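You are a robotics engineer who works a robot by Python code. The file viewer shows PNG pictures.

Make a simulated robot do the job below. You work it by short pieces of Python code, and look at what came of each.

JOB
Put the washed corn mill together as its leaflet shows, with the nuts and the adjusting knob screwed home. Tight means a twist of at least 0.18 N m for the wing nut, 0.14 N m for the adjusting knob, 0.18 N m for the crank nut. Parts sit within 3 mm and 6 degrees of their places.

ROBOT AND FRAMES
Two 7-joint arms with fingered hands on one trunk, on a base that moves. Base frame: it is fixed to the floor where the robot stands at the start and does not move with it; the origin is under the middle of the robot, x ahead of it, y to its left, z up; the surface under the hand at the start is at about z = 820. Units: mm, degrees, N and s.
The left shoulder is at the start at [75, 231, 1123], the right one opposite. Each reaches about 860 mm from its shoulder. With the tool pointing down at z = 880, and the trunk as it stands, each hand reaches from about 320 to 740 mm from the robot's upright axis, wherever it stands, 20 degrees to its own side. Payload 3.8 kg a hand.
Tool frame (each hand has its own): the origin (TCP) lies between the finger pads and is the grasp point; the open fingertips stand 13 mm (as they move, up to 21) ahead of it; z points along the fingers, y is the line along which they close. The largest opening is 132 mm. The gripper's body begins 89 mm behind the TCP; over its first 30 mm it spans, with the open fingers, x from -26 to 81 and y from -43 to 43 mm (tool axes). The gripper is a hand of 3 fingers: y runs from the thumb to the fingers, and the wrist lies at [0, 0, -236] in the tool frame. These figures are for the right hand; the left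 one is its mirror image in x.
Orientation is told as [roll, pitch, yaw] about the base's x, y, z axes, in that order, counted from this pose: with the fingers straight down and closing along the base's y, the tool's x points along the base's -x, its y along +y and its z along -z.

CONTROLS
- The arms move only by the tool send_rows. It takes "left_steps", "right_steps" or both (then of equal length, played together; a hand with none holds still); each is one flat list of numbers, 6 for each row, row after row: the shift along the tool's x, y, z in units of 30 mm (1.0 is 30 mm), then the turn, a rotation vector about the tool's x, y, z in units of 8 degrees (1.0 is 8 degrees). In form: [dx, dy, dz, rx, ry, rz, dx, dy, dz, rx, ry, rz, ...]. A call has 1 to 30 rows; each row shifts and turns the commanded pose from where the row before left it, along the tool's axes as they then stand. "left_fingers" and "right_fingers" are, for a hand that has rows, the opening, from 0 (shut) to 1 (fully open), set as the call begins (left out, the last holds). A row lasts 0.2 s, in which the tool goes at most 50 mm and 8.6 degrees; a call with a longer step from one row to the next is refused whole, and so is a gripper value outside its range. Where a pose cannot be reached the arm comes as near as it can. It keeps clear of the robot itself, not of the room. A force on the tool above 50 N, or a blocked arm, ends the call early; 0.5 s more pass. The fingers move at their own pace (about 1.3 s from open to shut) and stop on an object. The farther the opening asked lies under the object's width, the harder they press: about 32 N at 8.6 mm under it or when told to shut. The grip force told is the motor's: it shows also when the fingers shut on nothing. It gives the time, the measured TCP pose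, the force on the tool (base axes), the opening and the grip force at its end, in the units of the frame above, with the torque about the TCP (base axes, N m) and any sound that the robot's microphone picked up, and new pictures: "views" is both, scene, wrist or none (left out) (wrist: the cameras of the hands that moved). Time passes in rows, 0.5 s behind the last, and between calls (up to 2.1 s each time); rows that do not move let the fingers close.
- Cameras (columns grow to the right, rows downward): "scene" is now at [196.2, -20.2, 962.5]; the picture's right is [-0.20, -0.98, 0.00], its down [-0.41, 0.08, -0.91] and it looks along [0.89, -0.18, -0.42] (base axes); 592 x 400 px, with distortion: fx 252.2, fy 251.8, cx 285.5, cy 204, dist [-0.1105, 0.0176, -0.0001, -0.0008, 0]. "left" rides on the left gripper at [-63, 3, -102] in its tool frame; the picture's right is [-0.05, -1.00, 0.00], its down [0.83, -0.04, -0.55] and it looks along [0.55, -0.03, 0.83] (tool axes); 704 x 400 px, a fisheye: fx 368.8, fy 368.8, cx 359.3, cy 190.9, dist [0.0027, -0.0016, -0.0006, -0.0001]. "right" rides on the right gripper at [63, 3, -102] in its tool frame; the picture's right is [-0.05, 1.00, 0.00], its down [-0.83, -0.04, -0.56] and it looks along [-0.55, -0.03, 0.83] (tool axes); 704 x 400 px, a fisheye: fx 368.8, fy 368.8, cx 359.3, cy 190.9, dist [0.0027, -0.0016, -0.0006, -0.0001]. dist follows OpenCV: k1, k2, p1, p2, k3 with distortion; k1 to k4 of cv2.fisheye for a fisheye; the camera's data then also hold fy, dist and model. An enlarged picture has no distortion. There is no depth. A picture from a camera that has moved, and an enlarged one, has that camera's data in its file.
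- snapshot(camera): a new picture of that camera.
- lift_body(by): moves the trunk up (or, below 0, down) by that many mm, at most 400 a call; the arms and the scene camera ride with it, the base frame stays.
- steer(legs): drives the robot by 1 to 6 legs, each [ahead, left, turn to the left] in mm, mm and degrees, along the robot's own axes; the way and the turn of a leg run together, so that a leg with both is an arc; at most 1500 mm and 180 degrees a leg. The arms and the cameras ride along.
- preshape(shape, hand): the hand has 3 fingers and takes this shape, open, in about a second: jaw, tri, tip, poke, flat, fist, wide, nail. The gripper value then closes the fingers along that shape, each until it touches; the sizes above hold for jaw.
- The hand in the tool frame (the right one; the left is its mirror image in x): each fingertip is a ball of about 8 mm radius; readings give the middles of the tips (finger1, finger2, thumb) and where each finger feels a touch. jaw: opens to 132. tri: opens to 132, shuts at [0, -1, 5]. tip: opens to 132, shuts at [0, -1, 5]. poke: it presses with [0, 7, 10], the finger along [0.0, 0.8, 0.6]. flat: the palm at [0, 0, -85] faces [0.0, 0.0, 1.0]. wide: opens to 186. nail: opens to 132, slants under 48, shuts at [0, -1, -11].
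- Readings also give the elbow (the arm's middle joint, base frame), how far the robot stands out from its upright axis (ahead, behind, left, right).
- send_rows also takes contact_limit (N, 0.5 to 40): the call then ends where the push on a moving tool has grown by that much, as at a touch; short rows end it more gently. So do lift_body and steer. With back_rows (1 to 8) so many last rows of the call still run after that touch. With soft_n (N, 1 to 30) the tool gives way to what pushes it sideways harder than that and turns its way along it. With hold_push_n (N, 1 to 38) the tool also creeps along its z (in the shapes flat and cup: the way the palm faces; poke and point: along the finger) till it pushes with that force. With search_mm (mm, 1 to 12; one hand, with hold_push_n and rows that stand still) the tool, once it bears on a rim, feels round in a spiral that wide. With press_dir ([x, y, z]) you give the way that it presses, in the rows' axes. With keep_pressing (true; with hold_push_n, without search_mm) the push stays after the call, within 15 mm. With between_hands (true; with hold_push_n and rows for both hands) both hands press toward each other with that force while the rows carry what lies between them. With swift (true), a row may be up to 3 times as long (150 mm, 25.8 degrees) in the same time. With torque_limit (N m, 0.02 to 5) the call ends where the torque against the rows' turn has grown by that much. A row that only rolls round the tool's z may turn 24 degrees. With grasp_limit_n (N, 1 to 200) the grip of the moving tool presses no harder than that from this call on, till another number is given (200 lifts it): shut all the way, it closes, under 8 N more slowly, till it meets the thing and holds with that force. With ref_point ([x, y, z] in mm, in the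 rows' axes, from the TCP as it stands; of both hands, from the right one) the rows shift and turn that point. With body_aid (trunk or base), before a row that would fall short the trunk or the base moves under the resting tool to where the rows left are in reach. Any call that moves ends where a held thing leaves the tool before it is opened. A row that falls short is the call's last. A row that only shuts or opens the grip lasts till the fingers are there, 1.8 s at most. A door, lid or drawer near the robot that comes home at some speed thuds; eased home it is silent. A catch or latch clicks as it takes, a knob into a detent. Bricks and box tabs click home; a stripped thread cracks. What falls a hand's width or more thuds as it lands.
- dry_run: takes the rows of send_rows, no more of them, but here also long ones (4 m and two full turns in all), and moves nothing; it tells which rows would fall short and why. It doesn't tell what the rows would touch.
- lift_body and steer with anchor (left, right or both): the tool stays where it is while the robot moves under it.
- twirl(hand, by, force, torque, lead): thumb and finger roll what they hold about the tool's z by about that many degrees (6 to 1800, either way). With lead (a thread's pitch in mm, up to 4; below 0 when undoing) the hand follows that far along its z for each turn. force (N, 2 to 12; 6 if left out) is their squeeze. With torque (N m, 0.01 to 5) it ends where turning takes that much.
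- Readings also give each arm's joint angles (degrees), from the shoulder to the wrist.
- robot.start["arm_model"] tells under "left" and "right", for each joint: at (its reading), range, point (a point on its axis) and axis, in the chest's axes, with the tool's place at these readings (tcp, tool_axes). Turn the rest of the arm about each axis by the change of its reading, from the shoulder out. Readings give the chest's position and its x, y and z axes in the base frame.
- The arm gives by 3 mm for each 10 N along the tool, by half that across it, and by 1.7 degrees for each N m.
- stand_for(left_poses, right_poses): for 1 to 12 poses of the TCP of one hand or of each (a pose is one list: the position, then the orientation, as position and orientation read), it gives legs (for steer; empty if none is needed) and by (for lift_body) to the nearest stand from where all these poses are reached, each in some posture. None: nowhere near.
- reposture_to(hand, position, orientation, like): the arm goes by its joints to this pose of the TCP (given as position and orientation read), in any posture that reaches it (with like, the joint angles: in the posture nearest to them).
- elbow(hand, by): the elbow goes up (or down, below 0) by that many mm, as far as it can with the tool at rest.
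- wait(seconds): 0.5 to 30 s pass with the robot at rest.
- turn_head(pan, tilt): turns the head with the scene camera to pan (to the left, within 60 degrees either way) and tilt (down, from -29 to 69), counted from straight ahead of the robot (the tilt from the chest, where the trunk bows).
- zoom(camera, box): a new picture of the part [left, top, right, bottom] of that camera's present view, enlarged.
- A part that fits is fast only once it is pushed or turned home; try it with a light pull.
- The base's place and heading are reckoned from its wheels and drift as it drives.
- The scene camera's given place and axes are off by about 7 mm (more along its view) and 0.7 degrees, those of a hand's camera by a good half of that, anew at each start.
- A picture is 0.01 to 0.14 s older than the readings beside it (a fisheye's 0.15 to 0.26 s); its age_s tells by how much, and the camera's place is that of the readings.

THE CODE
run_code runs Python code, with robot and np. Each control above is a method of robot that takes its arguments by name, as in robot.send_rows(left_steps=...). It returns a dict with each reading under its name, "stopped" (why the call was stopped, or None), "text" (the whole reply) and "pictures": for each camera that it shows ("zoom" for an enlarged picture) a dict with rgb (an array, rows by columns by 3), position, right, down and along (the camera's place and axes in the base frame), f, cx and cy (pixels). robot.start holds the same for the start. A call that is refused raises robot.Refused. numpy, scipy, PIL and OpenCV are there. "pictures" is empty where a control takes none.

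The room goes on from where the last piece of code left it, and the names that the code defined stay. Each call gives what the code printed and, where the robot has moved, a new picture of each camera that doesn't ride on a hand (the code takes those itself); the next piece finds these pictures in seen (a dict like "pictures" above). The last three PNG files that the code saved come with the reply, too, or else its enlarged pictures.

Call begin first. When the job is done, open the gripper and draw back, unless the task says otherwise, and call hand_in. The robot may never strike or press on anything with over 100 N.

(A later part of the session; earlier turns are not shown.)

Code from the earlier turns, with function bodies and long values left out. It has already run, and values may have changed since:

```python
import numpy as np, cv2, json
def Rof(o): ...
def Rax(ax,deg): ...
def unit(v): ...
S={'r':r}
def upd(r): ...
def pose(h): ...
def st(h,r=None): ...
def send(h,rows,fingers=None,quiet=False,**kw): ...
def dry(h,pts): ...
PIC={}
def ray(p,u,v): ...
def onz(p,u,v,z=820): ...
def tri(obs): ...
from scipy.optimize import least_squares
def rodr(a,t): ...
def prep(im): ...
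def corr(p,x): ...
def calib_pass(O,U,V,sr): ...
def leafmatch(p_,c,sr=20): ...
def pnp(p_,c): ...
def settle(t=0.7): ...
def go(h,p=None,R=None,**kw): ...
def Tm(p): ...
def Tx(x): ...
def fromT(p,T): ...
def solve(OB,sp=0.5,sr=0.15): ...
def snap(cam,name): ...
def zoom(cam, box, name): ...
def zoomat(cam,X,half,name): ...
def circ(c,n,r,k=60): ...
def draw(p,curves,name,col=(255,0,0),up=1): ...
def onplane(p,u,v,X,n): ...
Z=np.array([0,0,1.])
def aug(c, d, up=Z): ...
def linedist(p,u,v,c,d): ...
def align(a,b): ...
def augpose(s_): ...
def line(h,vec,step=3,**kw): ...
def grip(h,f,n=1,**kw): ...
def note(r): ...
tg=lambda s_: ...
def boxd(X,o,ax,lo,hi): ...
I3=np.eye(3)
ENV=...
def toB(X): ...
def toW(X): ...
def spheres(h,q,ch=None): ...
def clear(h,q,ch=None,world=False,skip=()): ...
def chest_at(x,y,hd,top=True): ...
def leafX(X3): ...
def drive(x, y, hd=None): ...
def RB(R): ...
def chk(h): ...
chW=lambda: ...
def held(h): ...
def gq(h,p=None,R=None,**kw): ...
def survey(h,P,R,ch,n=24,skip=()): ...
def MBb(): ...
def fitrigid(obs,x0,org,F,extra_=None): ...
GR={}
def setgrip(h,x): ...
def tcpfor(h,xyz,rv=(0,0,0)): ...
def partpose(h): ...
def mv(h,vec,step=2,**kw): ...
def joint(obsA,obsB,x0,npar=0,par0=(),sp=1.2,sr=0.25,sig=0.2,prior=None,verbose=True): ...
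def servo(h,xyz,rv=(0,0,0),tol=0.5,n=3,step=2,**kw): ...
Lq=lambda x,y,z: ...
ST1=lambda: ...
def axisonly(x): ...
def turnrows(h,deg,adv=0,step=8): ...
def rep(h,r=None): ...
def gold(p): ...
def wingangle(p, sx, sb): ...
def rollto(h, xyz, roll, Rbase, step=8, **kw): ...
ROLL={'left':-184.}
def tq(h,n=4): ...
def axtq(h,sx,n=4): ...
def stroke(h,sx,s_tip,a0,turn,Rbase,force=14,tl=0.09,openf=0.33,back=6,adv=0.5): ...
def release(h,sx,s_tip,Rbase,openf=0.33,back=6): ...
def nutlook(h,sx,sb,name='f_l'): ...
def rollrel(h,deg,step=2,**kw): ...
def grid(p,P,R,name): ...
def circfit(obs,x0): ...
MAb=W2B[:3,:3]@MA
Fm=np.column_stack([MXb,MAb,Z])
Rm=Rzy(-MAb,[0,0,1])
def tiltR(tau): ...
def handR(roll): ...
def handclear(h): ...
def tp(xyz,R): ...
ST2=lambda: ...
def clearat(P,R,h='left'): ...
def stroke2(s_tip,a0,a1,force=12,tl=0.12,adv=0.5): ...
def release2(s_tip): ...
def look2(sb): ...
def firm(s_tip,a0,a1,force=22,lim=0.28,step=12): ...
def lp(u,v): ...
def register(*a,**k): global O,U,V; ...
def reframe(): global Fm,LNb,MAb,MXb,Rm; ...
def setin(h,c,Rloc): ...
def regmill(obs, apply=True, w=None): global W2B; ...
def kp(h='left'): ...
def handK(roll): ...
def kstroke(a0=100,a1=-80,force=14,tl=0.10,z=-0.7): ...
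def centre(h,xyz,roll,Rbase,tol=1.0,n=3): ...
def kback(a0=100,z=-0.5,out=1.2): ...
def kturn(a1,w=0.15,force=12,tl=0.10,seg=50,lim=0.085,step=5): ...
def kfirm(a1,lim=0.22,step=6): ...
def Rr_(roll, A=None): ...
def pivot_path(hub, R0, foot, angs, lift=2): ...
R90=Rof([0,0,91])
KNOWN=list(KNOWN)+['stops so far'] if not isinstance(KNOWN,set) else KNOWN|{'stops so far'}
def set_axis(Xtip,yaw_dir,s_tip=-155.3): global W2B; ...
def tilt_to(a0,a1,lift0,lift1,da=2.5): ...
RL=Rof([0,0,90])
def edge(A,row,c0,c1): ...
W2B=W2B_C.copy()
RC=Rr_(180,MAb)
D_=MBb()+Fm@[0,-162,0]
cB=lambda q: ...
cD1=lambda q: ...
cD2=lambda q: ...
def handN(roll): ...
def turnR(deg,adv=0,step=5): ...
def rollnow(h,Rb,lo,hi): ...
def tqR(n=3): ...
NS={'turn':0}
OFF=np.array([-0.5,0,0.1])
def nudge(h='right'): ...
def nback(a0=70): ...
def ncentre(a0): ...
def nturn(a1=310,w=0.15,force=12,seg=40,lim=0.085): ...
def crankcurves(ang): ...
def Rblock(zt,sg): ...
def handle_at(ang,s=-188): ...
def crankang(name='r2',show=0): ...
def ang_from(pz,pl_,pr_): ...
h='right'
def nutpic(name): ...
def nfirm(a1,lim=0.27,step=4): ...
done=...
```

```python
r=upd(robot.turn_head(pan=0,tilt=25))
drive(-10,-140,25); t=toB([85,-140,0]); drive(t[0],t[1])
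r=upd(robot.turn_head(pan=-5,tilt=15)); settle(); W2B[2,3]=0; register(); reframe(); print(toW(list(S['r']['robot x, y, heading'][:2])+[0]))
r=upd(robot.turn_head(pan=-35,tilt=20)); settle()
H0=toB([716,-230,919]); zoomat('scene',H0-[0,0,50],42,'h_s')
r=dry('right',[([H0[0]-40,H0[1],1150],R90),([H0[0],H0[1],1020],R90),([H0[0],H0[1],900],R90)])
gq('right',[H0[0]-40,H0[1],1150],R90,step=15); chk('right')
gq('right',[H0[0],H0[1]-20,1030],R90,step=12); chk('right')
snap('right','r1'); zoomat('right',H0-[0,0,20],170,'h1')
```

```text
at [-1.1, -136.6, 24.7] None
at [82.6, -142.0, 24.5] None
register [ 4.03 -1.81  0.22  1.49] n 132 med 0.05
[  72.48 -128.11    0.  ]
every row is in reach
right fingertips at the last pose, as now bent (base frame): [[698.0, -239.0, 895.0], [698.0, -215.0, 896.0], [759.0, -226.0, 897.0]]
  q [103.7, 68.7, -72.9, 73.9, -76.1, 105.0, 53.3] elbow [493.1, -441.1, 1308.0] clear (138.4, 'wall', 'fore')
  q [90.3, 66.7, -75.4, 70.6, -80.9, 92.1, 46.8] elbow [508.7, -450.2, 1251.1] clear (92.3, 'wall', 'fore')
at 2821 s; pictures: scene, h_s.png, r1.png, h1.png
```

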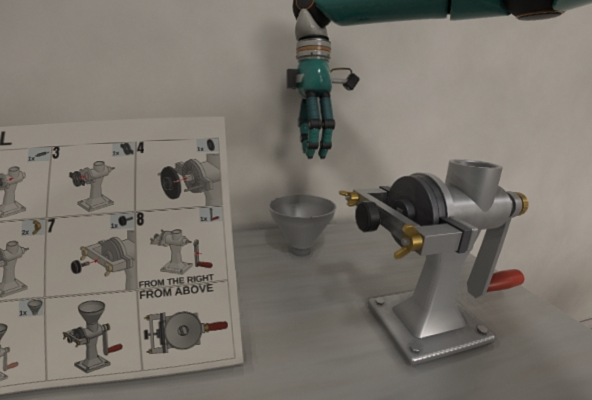

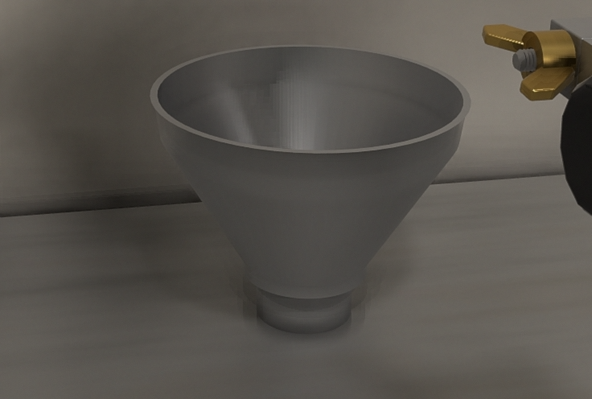

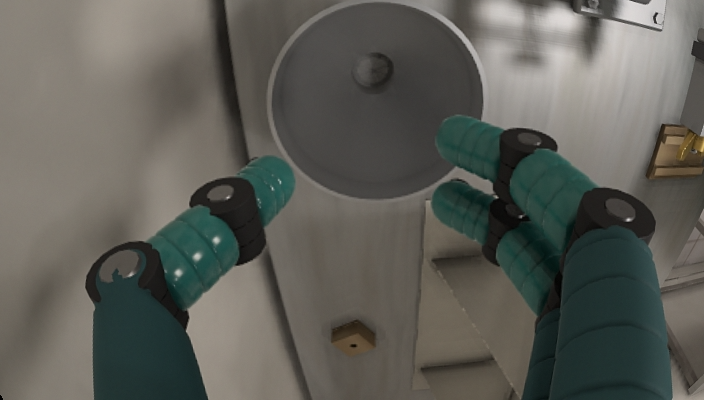

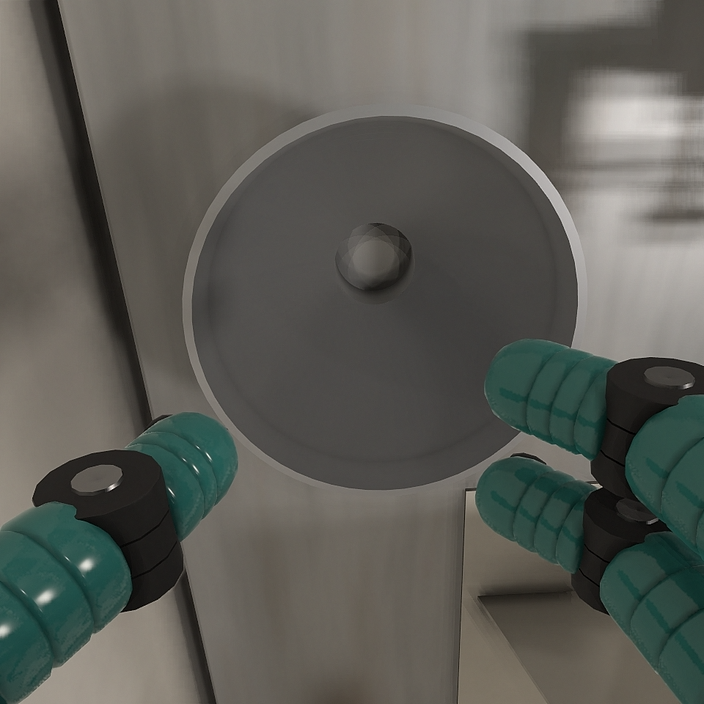

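```python
h1,hs=PIC['h1'],PIC['h_s']
ob=[(h1,192,305,-3),(h1,385,116,-3),(h1,577,300,-3),(h1,385,490,-3),(h1,183,305,0),(h1,385,105,0),(hs,150,97,0),(hs,470,102,0),(hs,310,45,0),(hs,310,153,0)]
def rimres(x):
    out=[]
    for p,u,v,dr in ob:
        o,d=ray(p,u,v); C=circ(x[:3],Z,x[3]+dr,720); e=np.linalg.norm(np.cross(C-o,d),axis=1); X=onz(p,u,v,x[2]); out.append(e.min()*np.sign(np.linalg.norm(X[:2]-x[:2])-x[3]-dr))
    return out
s_=least_squares(rimres,[H0[0],H0[1],919,66],diff_step=1e-4); print(s_.x,np.round(s_.fun,2)); HC=s_.x.copy()
def prof(p,u,v,c):
    o,d=ray(p,u,v); t=((c[:2]-o[:2])@d[:2])/(d[:2]@d[:2]); X=o+t*d; return np.linalg.norm(X[:2]-c[:2]).round(1),X[2].round(1)
for uv in[(466,115),(459,147),(435,183),(367,267),(361,285),(351,295),(351,315),(157,115),(166,147),(201,201),(245,262),(258,295),(258,315)]: print(uv,prof(hs,*uv,HC))
pn=zoomat('scene',toB([483,-359.5,1035]),30,'n_s')
```

```text
[ 717.88 -228.74  921.53   64.88] [ 0.15 -0.22 -0.08  0.65 -0.17 -0.6  -0.39  0.63 -0.34  0.2 ]
(466, 115) (np.float64(64.3), np.float64(916.6))
(459, 147) (np.float64(62.5), np.float64(902.4))
(435, 183) (np.float64(53.9), np.float64(885.2))
(367, 267) (np.float64(27.6), np.float64(842.8))
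(361, 285) (np.float64(25.3), np.float64(833.9))
(351, 295) (np.float64(21.2), np.float64(828.6))
(351, 315) (np.float64(21.6), np.float64(818.7))
(157, 115) (np.float64(61.7), np.float64(912.6))
(166, 147) (np.float64(58.3), np.float64(898.2))
(201, 201) (np.float64(43.9), np.float64(872.6))
(245, 262) (np.float64(25.0), np.float64(843.0))
(258, 295) (np.float64(19.3), np.float64(826.7))
(258, 315) (np.float64(19.1), np.float64(816.8))
at 2821 s; pictures: n_s.png
```

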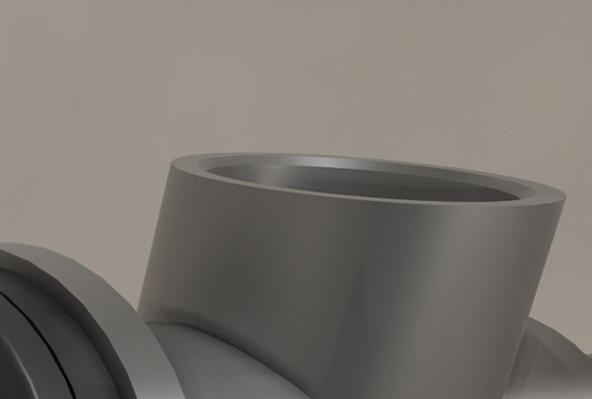

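```python
r=upd(robot.preshape(shape='wide',hand='right')); note(r); grip('right',0.84); settle(); print(S['r']['right_gripper_width'],S['r']['right_fingertips'])
gq('right',[HC[0],HC[1],960],R90,step=10); chk('right')
snap('right','r1'); zoomat('scene',HC[:3],60,'h_s')
```

```text
154.7 [[12.8, 86.0, -2.6], [-12.4, 86.3, -1.5], [-0.1, -86.4, -3.0]]
  q [86.2, 65.0, -78.9, 74.8, -82.5, 83.8, 50.9] elbow [511.4, -443.0, 1227.8] clear (102.0, 'wall', 'fore')
at 2827 s; pictures: scene, r1.png, h_s.png
```

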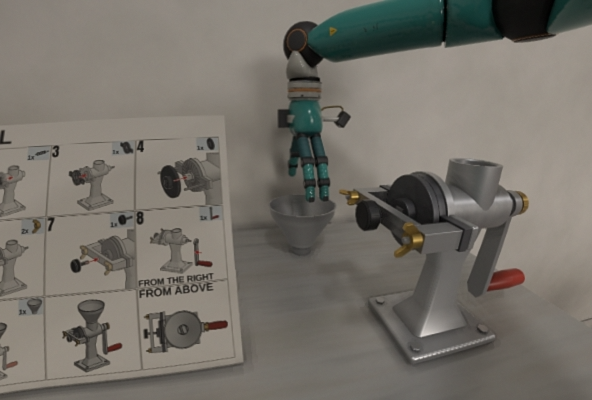

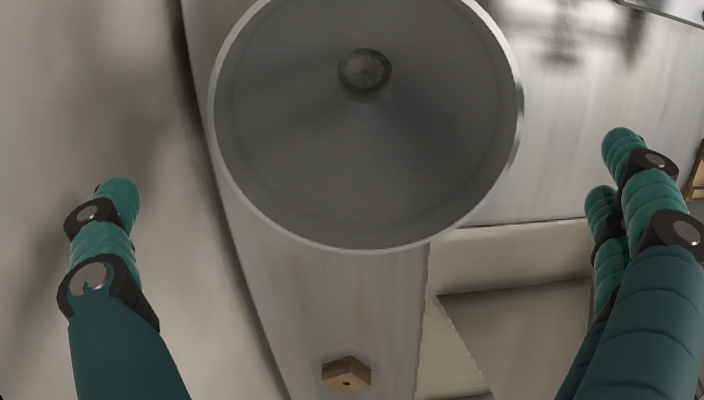

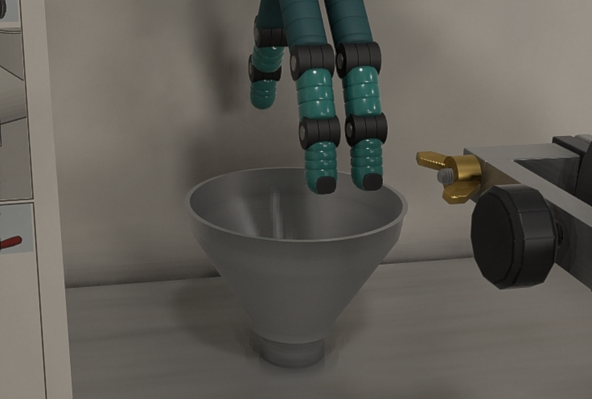

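```python
r1=PIC['r1']; ob=[(r1,207,110,0),(r1,524,108,0),(r1,366,254,0),(r1,366,248,-3),(r1,215,110,-3),(r1,517,108,-3),(r1,252,0,0),(r1,477,0,0)]
s2=least_squares(lambda x:rimres([x[0],x[1],x[2],64.9]),HC[:3],diff_step=1e-4); print(s2.x,np.round(s2.fun,2))
Hc=s2.x.copy()
gq('right',[Hc[0],Hc[1],930],R90,step=6,contact_limit=3); st('right')
gq('right',[Hc[0],Hc[1],911],R90,step=4,contact_limit=3); st('right'); chk('right')
grip('right',0.735,grasp_limit_n=6); settle(); held('right'); print(S['r']['right_fingertips'])
snap('right','r1'); zoomat('scene',HC[:3],60,'h_s')
```

```text
[ 718.4  -229.12  922.07] [-0.26 -0.16  0.6  -0.15 -0.71 -0.3   0.76  0.16]
right p [718.4, -230.2, 929.3] o [-0.1, 0.0, 91.1] F [1.3, 1.2, -0.7] T [0.03, -0.04, 0.03] w 154.7 g 0.1 | stop: None
right p [718.3, -227.9, 910.2] o [-0.1, 0.1, 91.1] F [0.3, 0.4, -0.3] T [0.01, 0.0, 0.0] w 154.7 g 0.1 | stop: None
  q [81.8, 62.9, -79.9, 74.1, -84.7, 78.8, 51.2] elbow [514.6, -438.6, 1201.0] clear (74.7, 'hopper', 'cam')
   held [718.4, -227.9, 910.2] [0.09, 0.08, -0.06] 134.1 0.1 None
[[11.7, 77.4, 4.4], [-12.0, 77.6, 3.9], [0.3, -76.7, 2.9]]
at 2833 s; pictures: scene, r1.png, h_s.png
```

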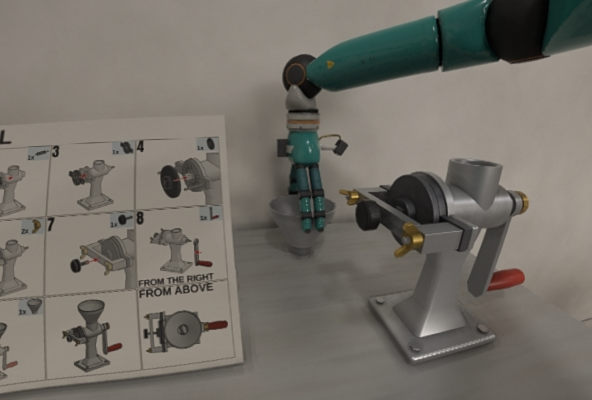

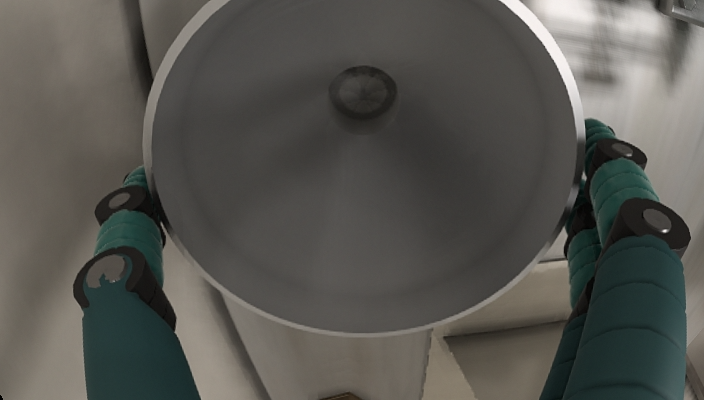

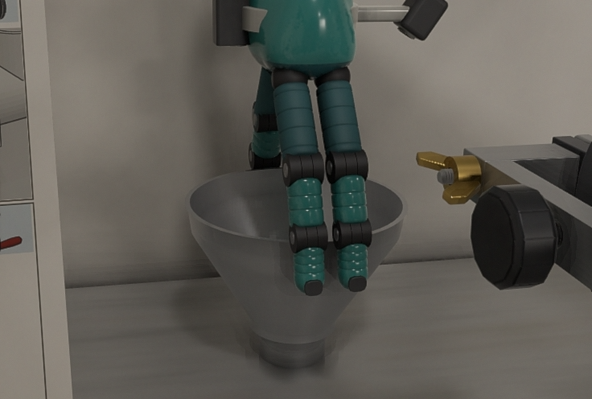

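```python
line('right',[0,-0.8,3],step=1.5); settle()
grip('right',0.63,grasp_limit_n=5); settle(1); held('right'); print(S['r']['right_fingertips'])
grip('right',0.60,grasp_limit_n=14); settle(1); held('right'); print(S['r']['right_fingertips'])
zoomat('scene',HC[:3]-[0,0,30],50,'h_s0')
line('right',[0,0,20],step=2); settle(); held('right'); print(tq('right',4))
snap('right','r1'); zoomat('scene',HC[:3]-[0,0,30],50,'h_s')
```

```text
right p [717.9, -228.9, 913.9] o [-0.1, 0.0, 91.1] F [0.5, 0.2, -0.1] T [0.0, 0.01, -0.02] w 134.1 g 0.0 | stop: None
   >> right_touch: [[11.7, 61.4, -8.0], [-10.6, 62.1, -6.8], [0.0, -63.6, -8.2]]
   held [718.3, -228.9, 914.2] [0.46, -0.08, -0.13] 123.2 4.7 [[12.2, 61.7, -7.9], [-11.7, 63.0, -6.9], [0.5, -62.3, -7.6]]
[[11.7, 67.7, 5.7], [-11.7, 67.8, 6.0], [0.2, -70.5, 4.4]]
   >> right_touch: [[12.5, 62.4, -6.7], [-10.7, 62.3, -7.1], [0.7, -63.4, -7.6]]
   held [718.2, -228.9, 913.8] [0.3, 0.09, 0.06] 121.0 13.4 [[12.0, 62.5, -7.4], [-11.7, 62.6, -5.5], [0.0, -63.3, -7.9]]
[[11.8, 67.5, 5.9], [-12.5, 68.0, 5.2], [0.1, -68.7, 4.9]]
   >> right_touch: [[11.6, 62.0, -7.2], [-10.4, 62.2, -6.5], [0.2, -62.5, -8.1]]
right p [716.8, -229.4, 933.1] o [0.2, 0.0, 91.0] F [0.1, -0.4, -2.6] T [-0.01, -0.02, -0.02] w 121.0 g 14.3 | stop: None
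   held [717.0, -229.2, 933.0] [-0.12, 0.2, -2.09] 121.0 14.2 [[12.3, 61.8, -6.8], [-11.3, 61.8, -5.4], [0.3, -62.7, -8.7]]
(array([-0.12,  0.14, -1.94]), array([ 0.  , -0.01,  0.01]), array([ 717. , -229.3,  932.9]))
at 2844 s; pictures: scene, h_s0.png, r1.png, h_s.png
```

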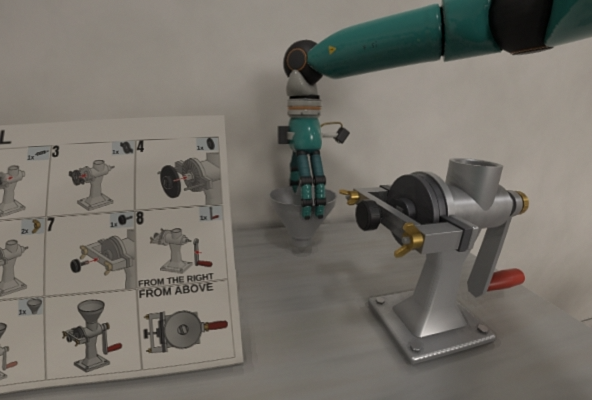

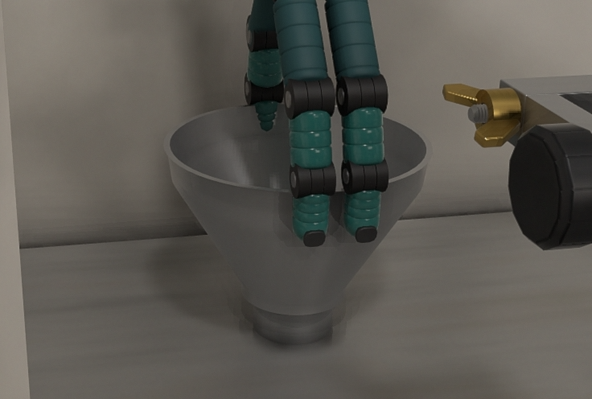

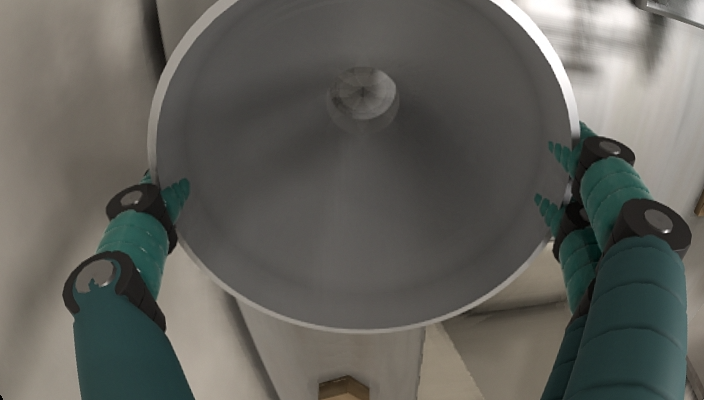

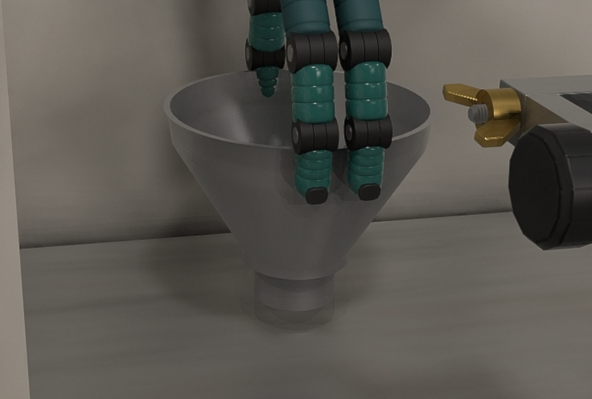

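```python
grip('right',0.58,grasp_limit_n=18); settle(0.7)
gq('right',[717,-229,1050],R90,step=10); held('right'); chk('right')
gq('right',[690,-215,1180],R90,step=10); held('right'); chk('right')
gq('right',[600,-160,1180],Rof([0,0,110]),step=10,rot=3); held('right'); chk('right')
t=toB([0,-150,0]); drive(t[0],t[1],1.5); held('right'); chk('right'); st('right')
r=upd(robot.turn_head(pan=15,tilt=15)); settle(); register(); reframe()
r=upd(robot.turn_head(pan=-25,tilt=8)); settle()
```

```text
>> right_touch: [[11.5, 62.3, -6.9], [-11.4, 61.8, -6.7], [1.1, -62.7, -8.5]]
   held [718.5, -229.4, 1050.0] [0.17, 0.09, -2.02] 120.0 17.3 [[11.7, 62.5, -7.5], [-11.0, 62.0, -6.2], [-0.5, -62.3, -8.1]]
  q [93.6, 66.2, -75.6, 72.2, -79.8, 94.2, 49.8] elbow [506.4, -439.9, 1259.1] clear (101.3, 'wall', 'fore')
   held [690.2, -215.0, 1180.8] [-0.34, -0.14, -2.2] 120.0 17.6 [[11.6, 61.9, -6.6], [-11.1, 61.8, -6.4], [-0.3, -62.5, -9.1]]
  q [106.8, 65.2, -73.7, 68.1, -76.0, 107.7, 51.9] elbow [497.7, -419.2, 1321.5] clear (131.5, 'wall', 'fore')
   held [599.3, -159.6, 1181.3] [0.07, 0.12, -1.92] 120.0 17.3 [[12.0, 62.2, -7.4], [-10.0, 61.4, -6.1], [-0.1, -62.1, -7.3]]
  q [110.0, 66.1, -73.9, 87.9, -68.3, 104.4, 53.2] elbow [490.2, -422.9, 1334.3] clear (198.8, 'leaf', 'wrist')
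   >> right_touch: [[12.1, 62.3, -7.5], [-11.0, 61.7, -5.7], [-0.3, -62.7, -7.9]]
at [14.5, -163.6, 1.6] None
   held [480.5, -380.8, 1181.0] [-0.11, 0.12, -2.02] 119.9 18.1 [[12.2, 61.8, -6.7], [-11.0, 61.1, -6.2], [0.7, -61.9, -8.1]]
  q [110.0, 66.1, -73.9, 87.9, -68.3, 104.4, 53.2] elbow [279.4, -582.2, 1331.4] clear (221.2, 'mill', 'cam')
right p [480.5, -380.8, 1181.0] o [0.0, 0.1, 87.2] F [0.8, 0.0, -1.2] T [-0.02, -0.02, 0.0] w 119.9 g 18.1 | stop: None
register [1.74 0.21 0.18 1.71] n 131 med 0.05
at 2863 s; pictures: scene
```

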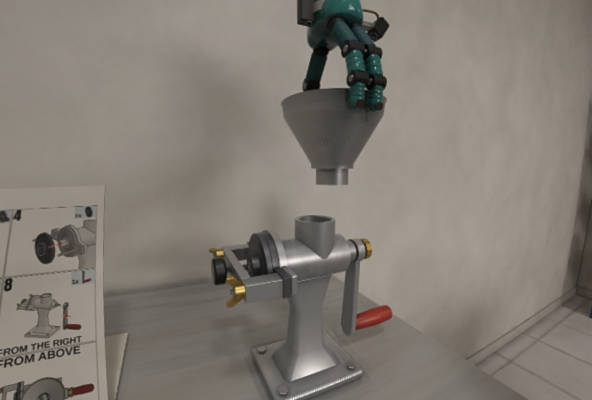

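```python
go('left',[390,40,1160],Rof([0,0,180]),step=20,rot=5)
go('left',[390,-70,1100],Rax([1,0,0],45)@handR(0),step=20,rot=5); chk('left')
go('left',[430,-150,1080],handR(0),step=15,rot=5); chk('left')
grip('left',0.6)
go('left',[MBb()[0]-5,-185,1075],handR(90),step=12,rot=6); chk('left')
NK=toB([483,-359.5,1042.5]); print(NK)
gq('right',[NK[0]-5,NK[1],1160],Rof([0,0,88]),step=6,contact_limit=4); held('right')
zoomat('scene',NK+[0,0,18],36,'i_s'); zoomat('left',NK+[0,0,18],60,'i_l'); zoomat('right',NK+[0,0,30],70,'i_r')
```

```text
>> right_touch: [[11.5, 61.6, -7.2], [-10.5, 62.6, -5.6], [0.2, -62.6, -7.8]]
   >> right_touch: [[11.8, 62.4, -7.4], [-11.0, 61.7, -5.8], [-0.3, -62.1, -8.0]]
  q [117.0, 80.8, -105.1, 119.5, -32.8, 41.5, 122.5] elbow [192.5, 315.2, 1337.6] clear (212.4, 'leaf', 'wrist')
   >> right_touch: [[12.0, 62.1, -7.2], [-11.5, 62.5, -5.9], [0.1, -62.3, -7.7]]
  q [65.6, 64.0, -69.3, 107.8, 4.4, 34.0, 70.9] elbow [236.5, 312.9, 1141.1] clear (119.9, 'leaf', 'fore')
   >> right_touch: [[11.3, 61.6, -7.0], [-11.2, 61.6, -5.7], [0.1, -62.3, -8.0]]
   >> right_touch: [[11.7, 61.0, -7.6], [-10.8, 61.7, -5.9], [0.0, -61.9, -8.2]]
  q [85.5, 53.5, -94.0, 89.6, 29.5, 44.2, 143.8] elbow [299.2, 245.5, 1196.4] clear (61.1, 'leaf', 'fore')
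[ 498.45 -360.78 1042.5 ]
   held [493.6, -361.1, 1159.6] [0.07, 0.08, -2.29] 120.6 18.1 [[11.3, 61.5, -6.7], [-11.2, 62.2, -5.7], [0.2, -61.8, -8.0]]
at 2881 s; pictures: scene, i_s.png, i_l.png, i_r.png
```

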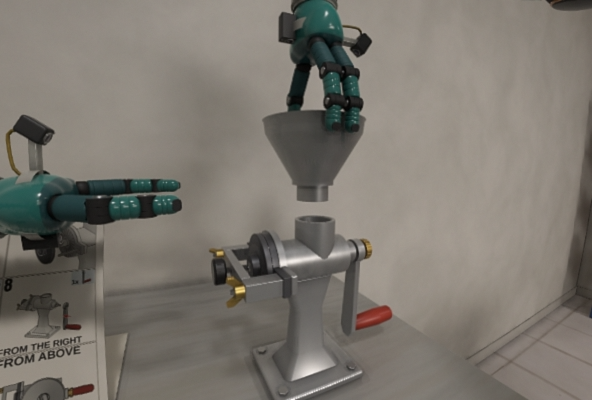

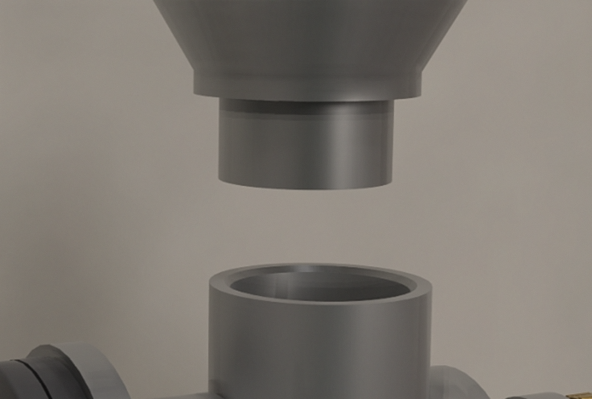

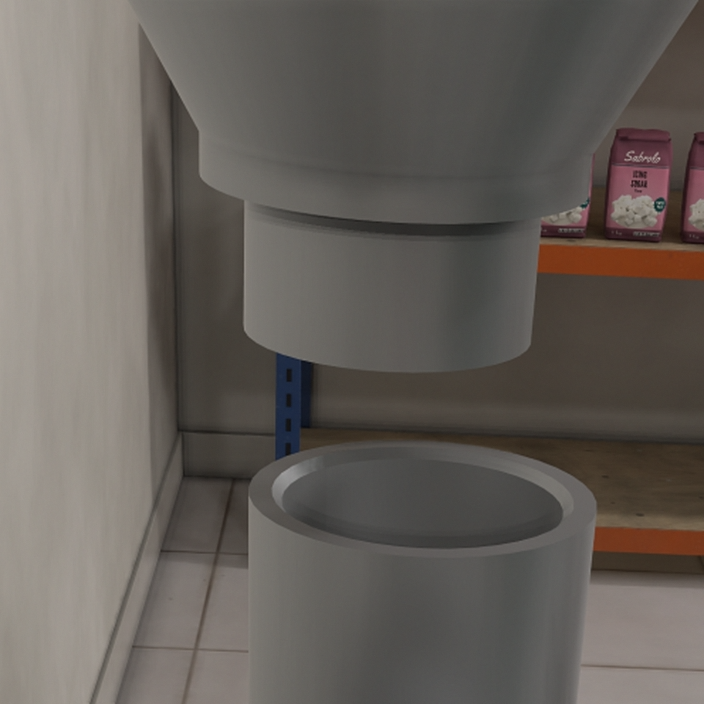

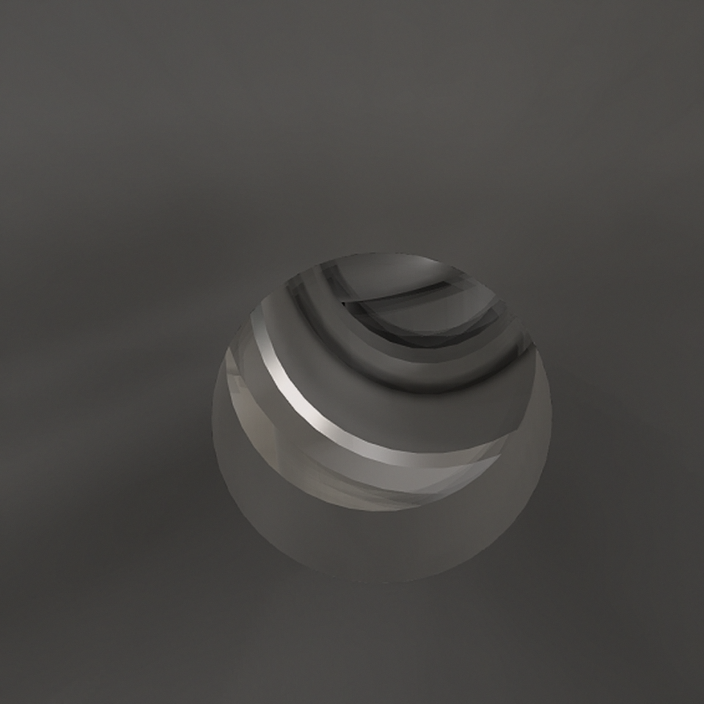

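```python
ps,pl=PIC['i_s'],PIC['i_l']
Nn,e=tri([(ps,321,284.5),(pl,422,499)]); Sp,e2=tri([(ps,305,180),(pl,387.5,333)]); print(Nn,e,Sp,e2,Sp-Nn)
P,R=pose('right'); rimc=P+R@[0,0,-7.5]; ax=unit(rimc-Sp); print('axis',np.degrees(ax[:2]),np.linalg.norm(rimc-Sp))
Sh,e=tri([(ps,307,94),(pl,395,182)]); print(Sh-Sp,e)
print(np.linalg.norm(onz(pl,249,495,Nn[2])-onz(pl,596,505,Nn[2])),np.linalg.norm(onz(pl,273,495,Nn[2])-onz(pl,574,505,Nn[2])),np.linalg.norm(onz(pl,244,325,Sp[2])-onz(pl,531,342,Sp[2])))
SPt=R.T@(Sp-P); Rh=R.copy()
gq('right',Nn+[0,0,5]-Rh@SPt,Rh,step=3,contact_limit=3); st('right')
zoomat('scene',NK+[0,0,10],36,'i_s'); zoomat('left',NK+[0,0,10],60,'i_l')
```

```text
[ 487.67 -362.34 1041.62] [0.38, 0.38] [ 493.95 -361.08 1066.18] [0.52, 0.52] [ 6.28  1.26 24.57]
axis [-0.25 -0.03] 100.9177884990725
[-0.17 -0.01 20.51] [0.44, 0.44]
52.980824742968494 45.931910336234964 41.710902827868416
right p [487.2, -361.8, 1140.4] o [-0.6, -0.2, 87.8] F [0.6, -0.5, -2.8] T [-0.02, 0.03, 0.0] w 120.6 g 18.2 | stop: None
at 2884 s; pictures: scene, i_s.png, i_l.png
```

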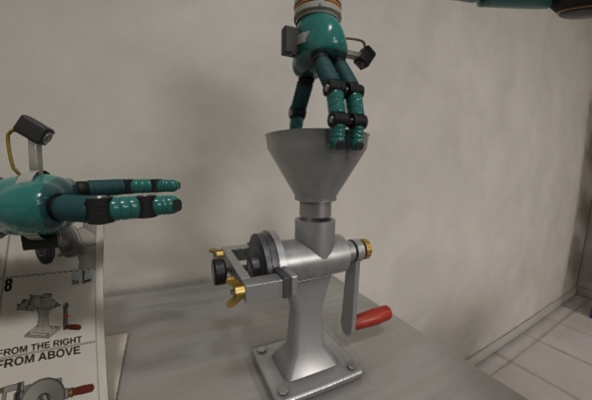

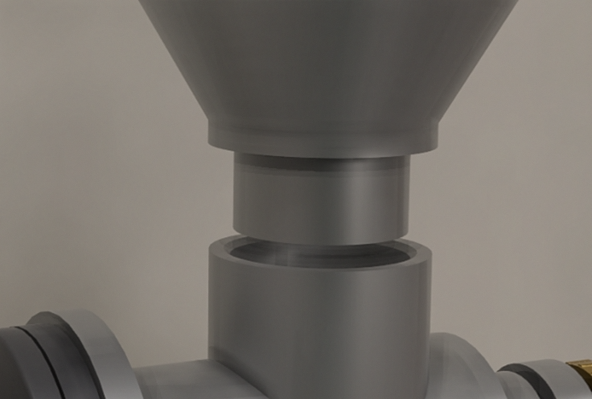

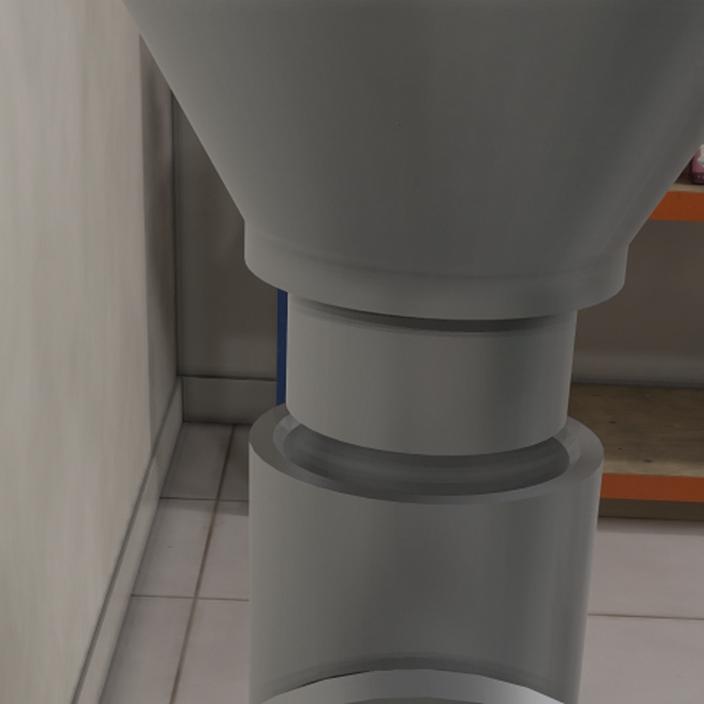

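```python
z0=pose('right')[0][2]
r=line('right',[0,0,-27],step=1.5,contact_limit=3.5); settle(); held('right'); print('sank',z0-pose('right')[0][2])
zoomat('scene',NK+[0,0,10],36,'i_s'); zoomat('left',NK+[0,0,10],60,'i_l')
```

```text
>> right_touch: [[12.2, 62.2, -7.1], [-10.0, 62.5, -6.6], [0.1, -61.8, -8.3]]
   >> stopped in row 18 (right hand): the force on the tool changed by as much as was asked; the commanded pose now lies on the row's line, as far along as the tool got
right p [487.4, -361.4, 1120.1] o [-0.6, -0.2, 87.8] F [0.1, 1.1, -2.8] T [-0.02, 0.01, 0.03] w 120.6 g 18.1 | stop: stopped in row 18 (right hand): the force on the tool changed by as much as was asked; the commanded pose now lies on the row's line, as far along as the tool got
   held [486.0, -362.2, 1124.5] [-0.26, 0.11, -1.91] 120.6 17.2 [[11.7, 62.2, -7.6], [-11.3, 62.4, -7.5], [0.6, -62.3, -8.3]]
sank 15.900000000000091
at 2889 s; pictures: scene, i_s.png, i_l.png
```

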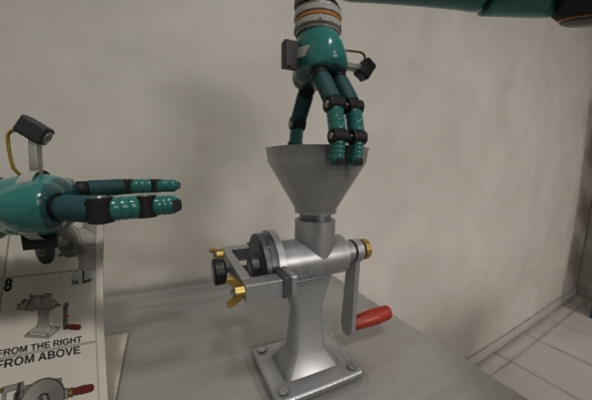

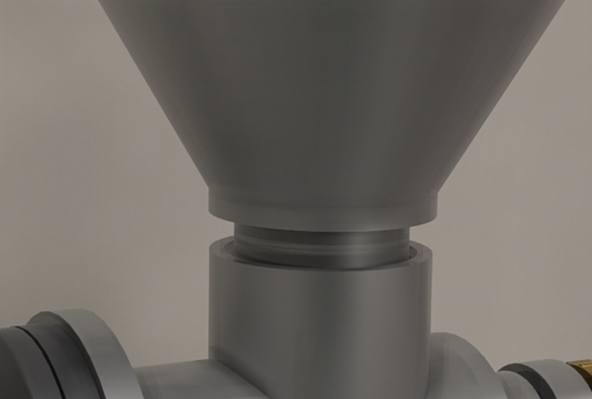

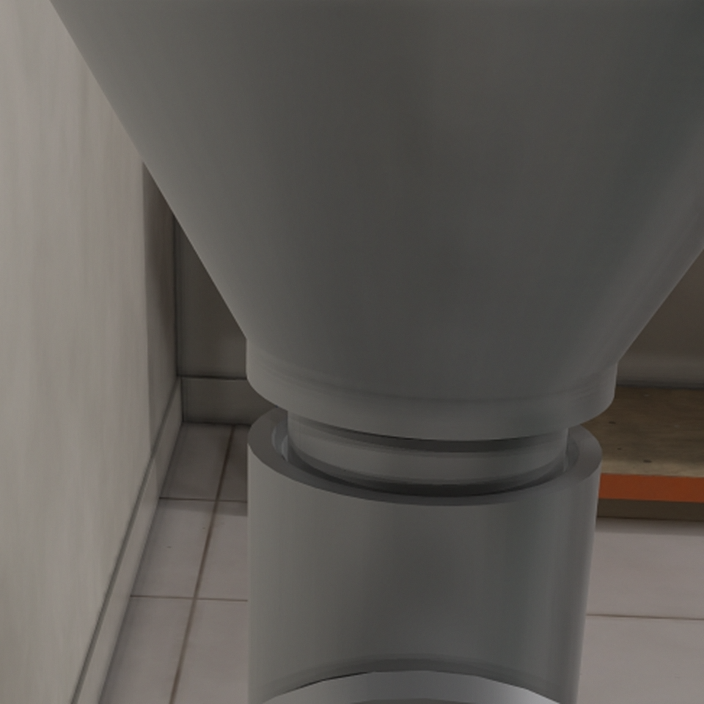

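```python
r=upd(robot.send_rows(right_steps=[0.]*6*15,hold_push_n=4)); note(r); settle(); held('right'); print('sank',z0-pose('right')[0][2])
r=upd(robot.send_rows(right_steps=[0.]*6*10,hold_push_n=7)); note(r); settle(); held('right'); print('sank',z0-pose('right')[0][2])
zoomat('scene',NK+[0,0,10],36,'i_s'); zoomat('left',NK+[0,0,10],60,'i_l')
```

```text
>> right_touch: [[12.0, 62.5, -7.4], [-10.8, 61.8, -6.8], [0.2, -61.9, -7.7]]
   held [486.3, -361.4, 1116.1] [0.89, 0.19, 2.83] 120.5 17.9 [[12.1, 61.6, -7.9], [-11.2, 61.7, -7.1], [0.2, -61.8, -7.9]]
sank 24.300000000000182
   >> right_touch: [[12.2, 62.1, -6.2], [-10.6, 61.2, -5.1], [0.1, -62.4, -8.2]]
   held [486.4, -361.3, 1115.8] [0.57, -0.47, 5.05] 119.6 17.9 [[12.5, 62.4, -7.4], [-10.9, 61.7, -6.3], [-0.4, -62.5, -8.2]]
sank 24.600000000000136
at 2896 s; pictures: scene, i_s.png, i_l.png
```

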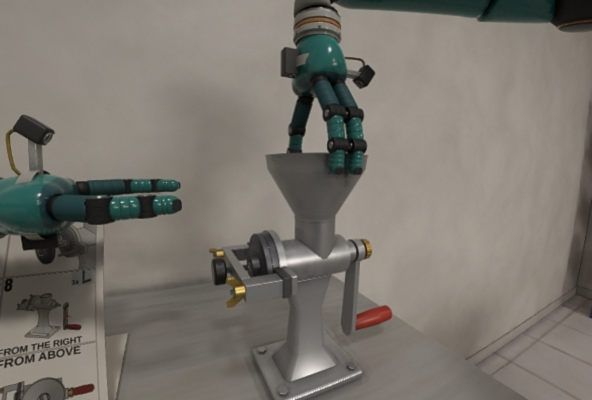

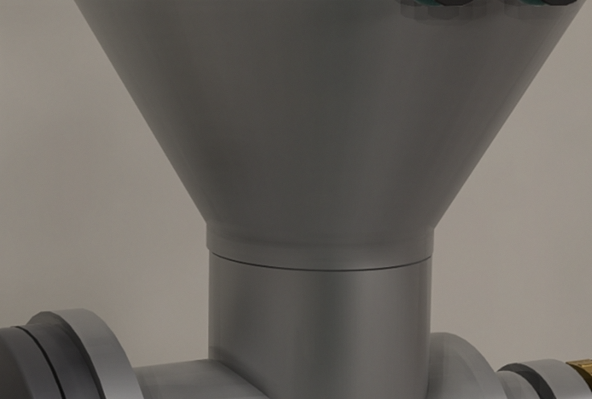

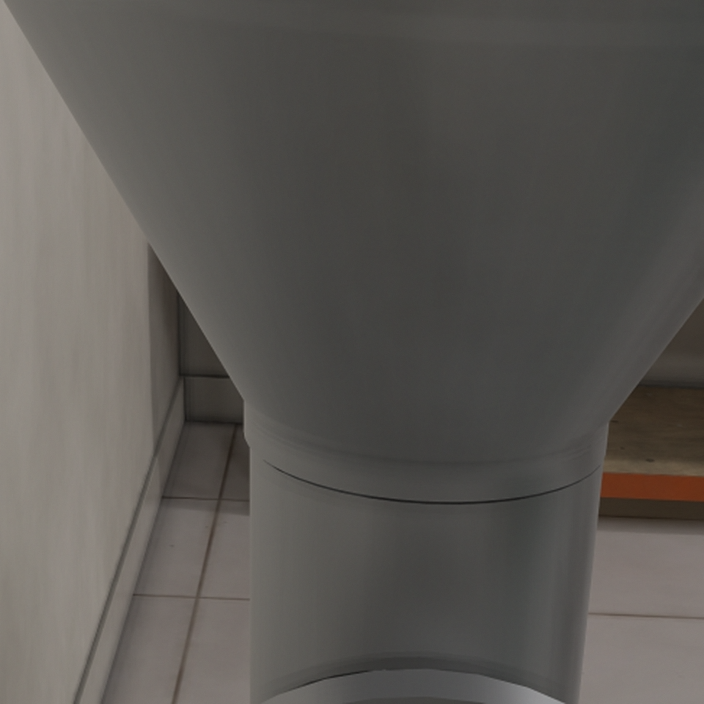

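```python
grip('right',0.85); settle(1); held('right')
line('right',[0,0,65],step=5,contact_limit=4); settle()
gq('right',[400,-470,1190],Rof([0,0,88]),step=12); chk('right')
zoomat('scene',NK+[0,0,10],36,'i_s')
# mill axis from the neck's centre
c=Nn+MAb*63.5; W2B[:3,3]+=[c[0]-MBb()[0],c[1]-MBb()[1],0]; reframe(); print(MBb(),MAb)
GR['left']=(np.array([0.3,1.3,39.2]),Rm.T@Fm); RK0=Rm.copy(); 
grip('left',0.31)
gq('left',*tp([0,70,20],handR(90)),step=8,rot=4,contact_limit=6); print(handclear('left')); chk('left')
gq('left',*tp([0,50,0],handR(90)),step=6,rot=4,contact_limit=6); ROLL['left']=90; print(handclear('left')); chk('left')
zoomat('left',MBb()+Fm@[0,60,0],130,'k1')
rollto('left',[0,50,0],8,handK,contact_limit=6); settle(); print(handclear('left'))
zoomat('left',MBb()+Fm@[0,60,0],130,'k2')
```

```text
held [484.2, -361.3, 1129.5] [0.14, 0.12, -0.07] 156.2 0.0 None
right p [484.7, -362.3, 1183.8] o [-0.8, -0.2, 88.0] F [-0.5, -0.4, 0.3] T [0.0, -0.01, 0.0] w 156.2 g 0.1 | stop: None
  q [105.6, 85.9, -68.2, 104.3, -64.7, 106.8, 50.0] elbow [195.3, -659.4, 1321.8] clear (242.7, 'mill', 'wrist')
[ 486.72 -298.84  990.6 ] [-0.01  1.    0.  ]
(34.7, [17.0, 33.0, -236.0])
  q [78.5, 49.6, -93.8, 86.7, 28.1, 44.4, 138.1] elbow [301.3, 234.8, 1153.0] clear (30.2, 'leaf', 'fore')
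(24.7, [17.0, 33.0, -236.0])
  q [76.5, 45.5, -93.2, 83.7, 28.2, 44.0, 136.4] elbow [304.9, 220.2, 1134.5] clear (20.5, 'leaf', 'fore')
(21.6, [42.0, -10.0, -138.0])
at 2921 s; pictures: scene, i_s.png, k1.png, k2.png
```

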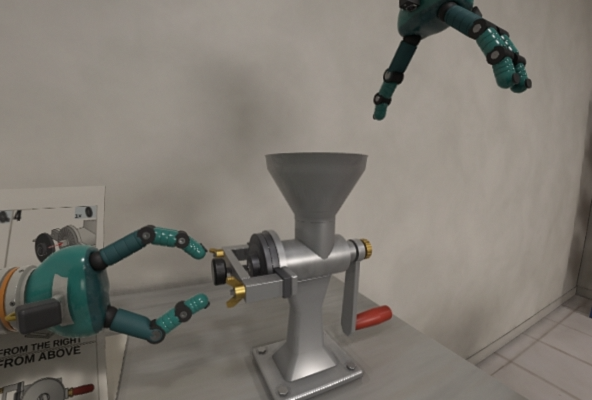

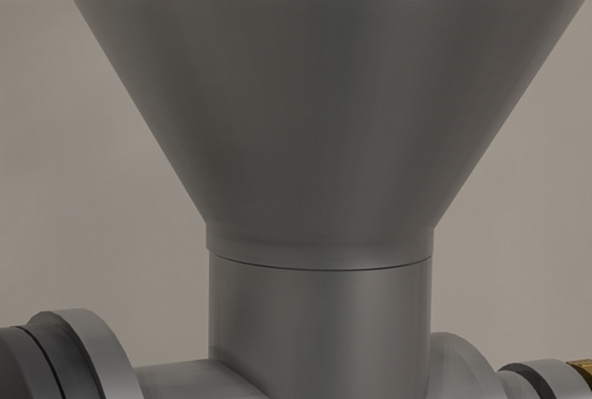

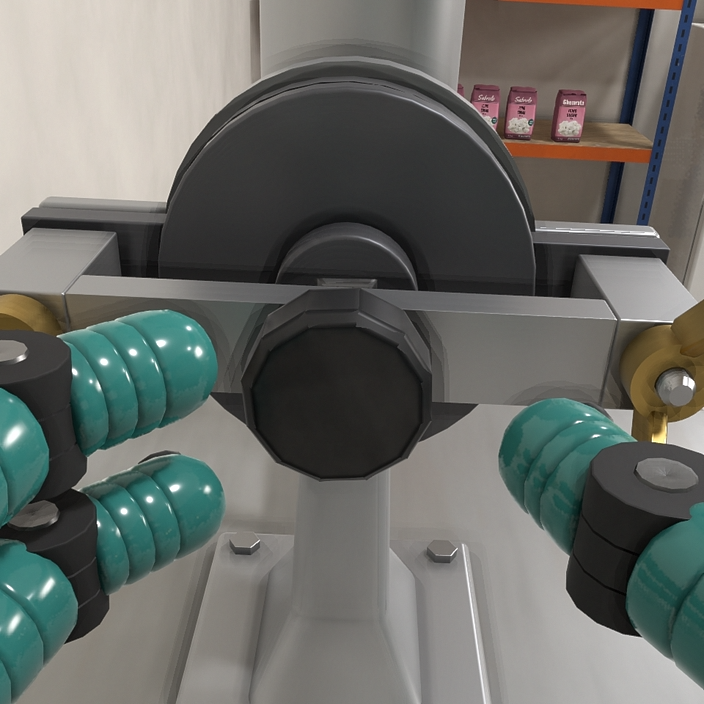

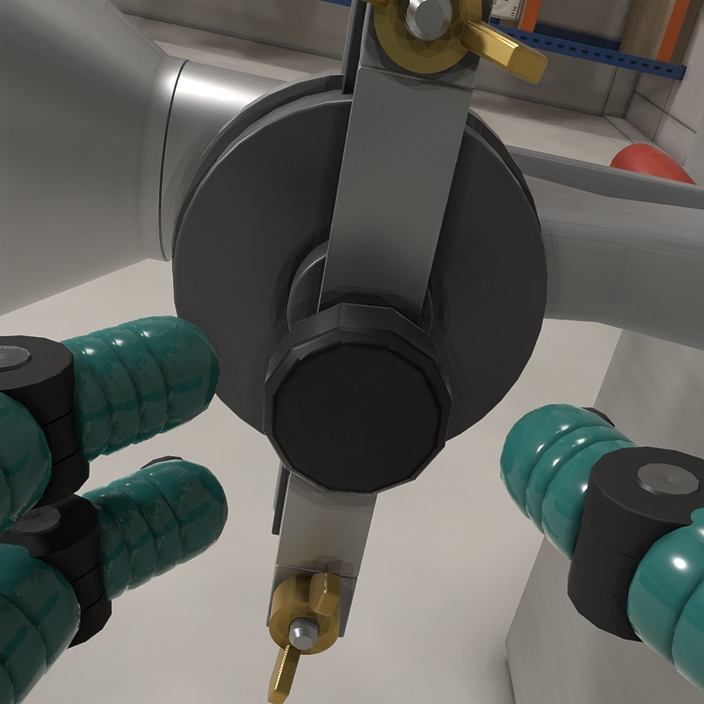

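```python
X,e=tri([(PIC['k1'],337,401),(PIC['k2'],359,415)]); Xm=Fm.T@(X-MBb()); print(Xm,e)
X2=Fm.T@(onplane(PIC['k2'],359,415,MBb()+MAb*Xm[1],MAb)-MBb()); print(X2)
tgt=np.array([Xm[0],Xm[1]-40.7+1.2,Xm[2]]); print(tgt)
rollto('left',tgt+[0,8,0],4,handK,contact_limit=5); settle(0.5); centre('left',tgt,4,handK); print(kp(),handclear('left'),axtq('left',0,4))
grip('left',0.13,grasp_limit_n=20); settle(0.7); held('left')
zoomat('left',MBb()+Fm@[0,60,0],110,'k1')
done=kfirm(-12,step=1.5,lim=0.195); print(done)
zoomat('left',MBb()+Fm@[0,60,0],110,'k2')
```

```text
[ 3.03 67.08 -1.12] [0.13, 0.13]
[ 3.13 67.08 -1.21]
[ 3.03 27.58 -1.12]
[ 2.58 27.83 -1.22 -0.16 -0.3 ] (19.4, [42.0, -10.0, -138.0]) (-0.012004180303736211, array([-0.05, -0.01, -0.21]))
   >> left_touch: [[-9.1, 14.5, 4.7], [9.2, 13.8, 3.7], [0.3, -13.5, 3.6]]
   held [487.7, -232.1, 987.6] [-0.04, -1.24, 0.01] 24.5 20.1 [[-8.7, 14.3, 5.5], [8.6, 13.0, 4.0], [-0.2, -14.4, 2.6]]
   1452 roll 2.5 [ 2.45 27.53 -1.68] tq 0.087 F [-0.06 -0.29 -0.02] w 24.4 19.7 [19.1, 18.5, -19.8]
   1453 roll 1.0 [ 2.51 27.52 -1.84] tq 0.195 F [-0.28 -0.27  0.13] w 24.6 19.7 [20.7, 18.5, -19.8]
   1454 roll -0.5 [ 2.47 27.52 -1.83] tq 0.23 F [0.05 0.4  0.42] w 24.2 20.3 [20.7, 18.5, -19.8]
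True
at 2936 s; pictures: scene, k1.png, k2.png
```

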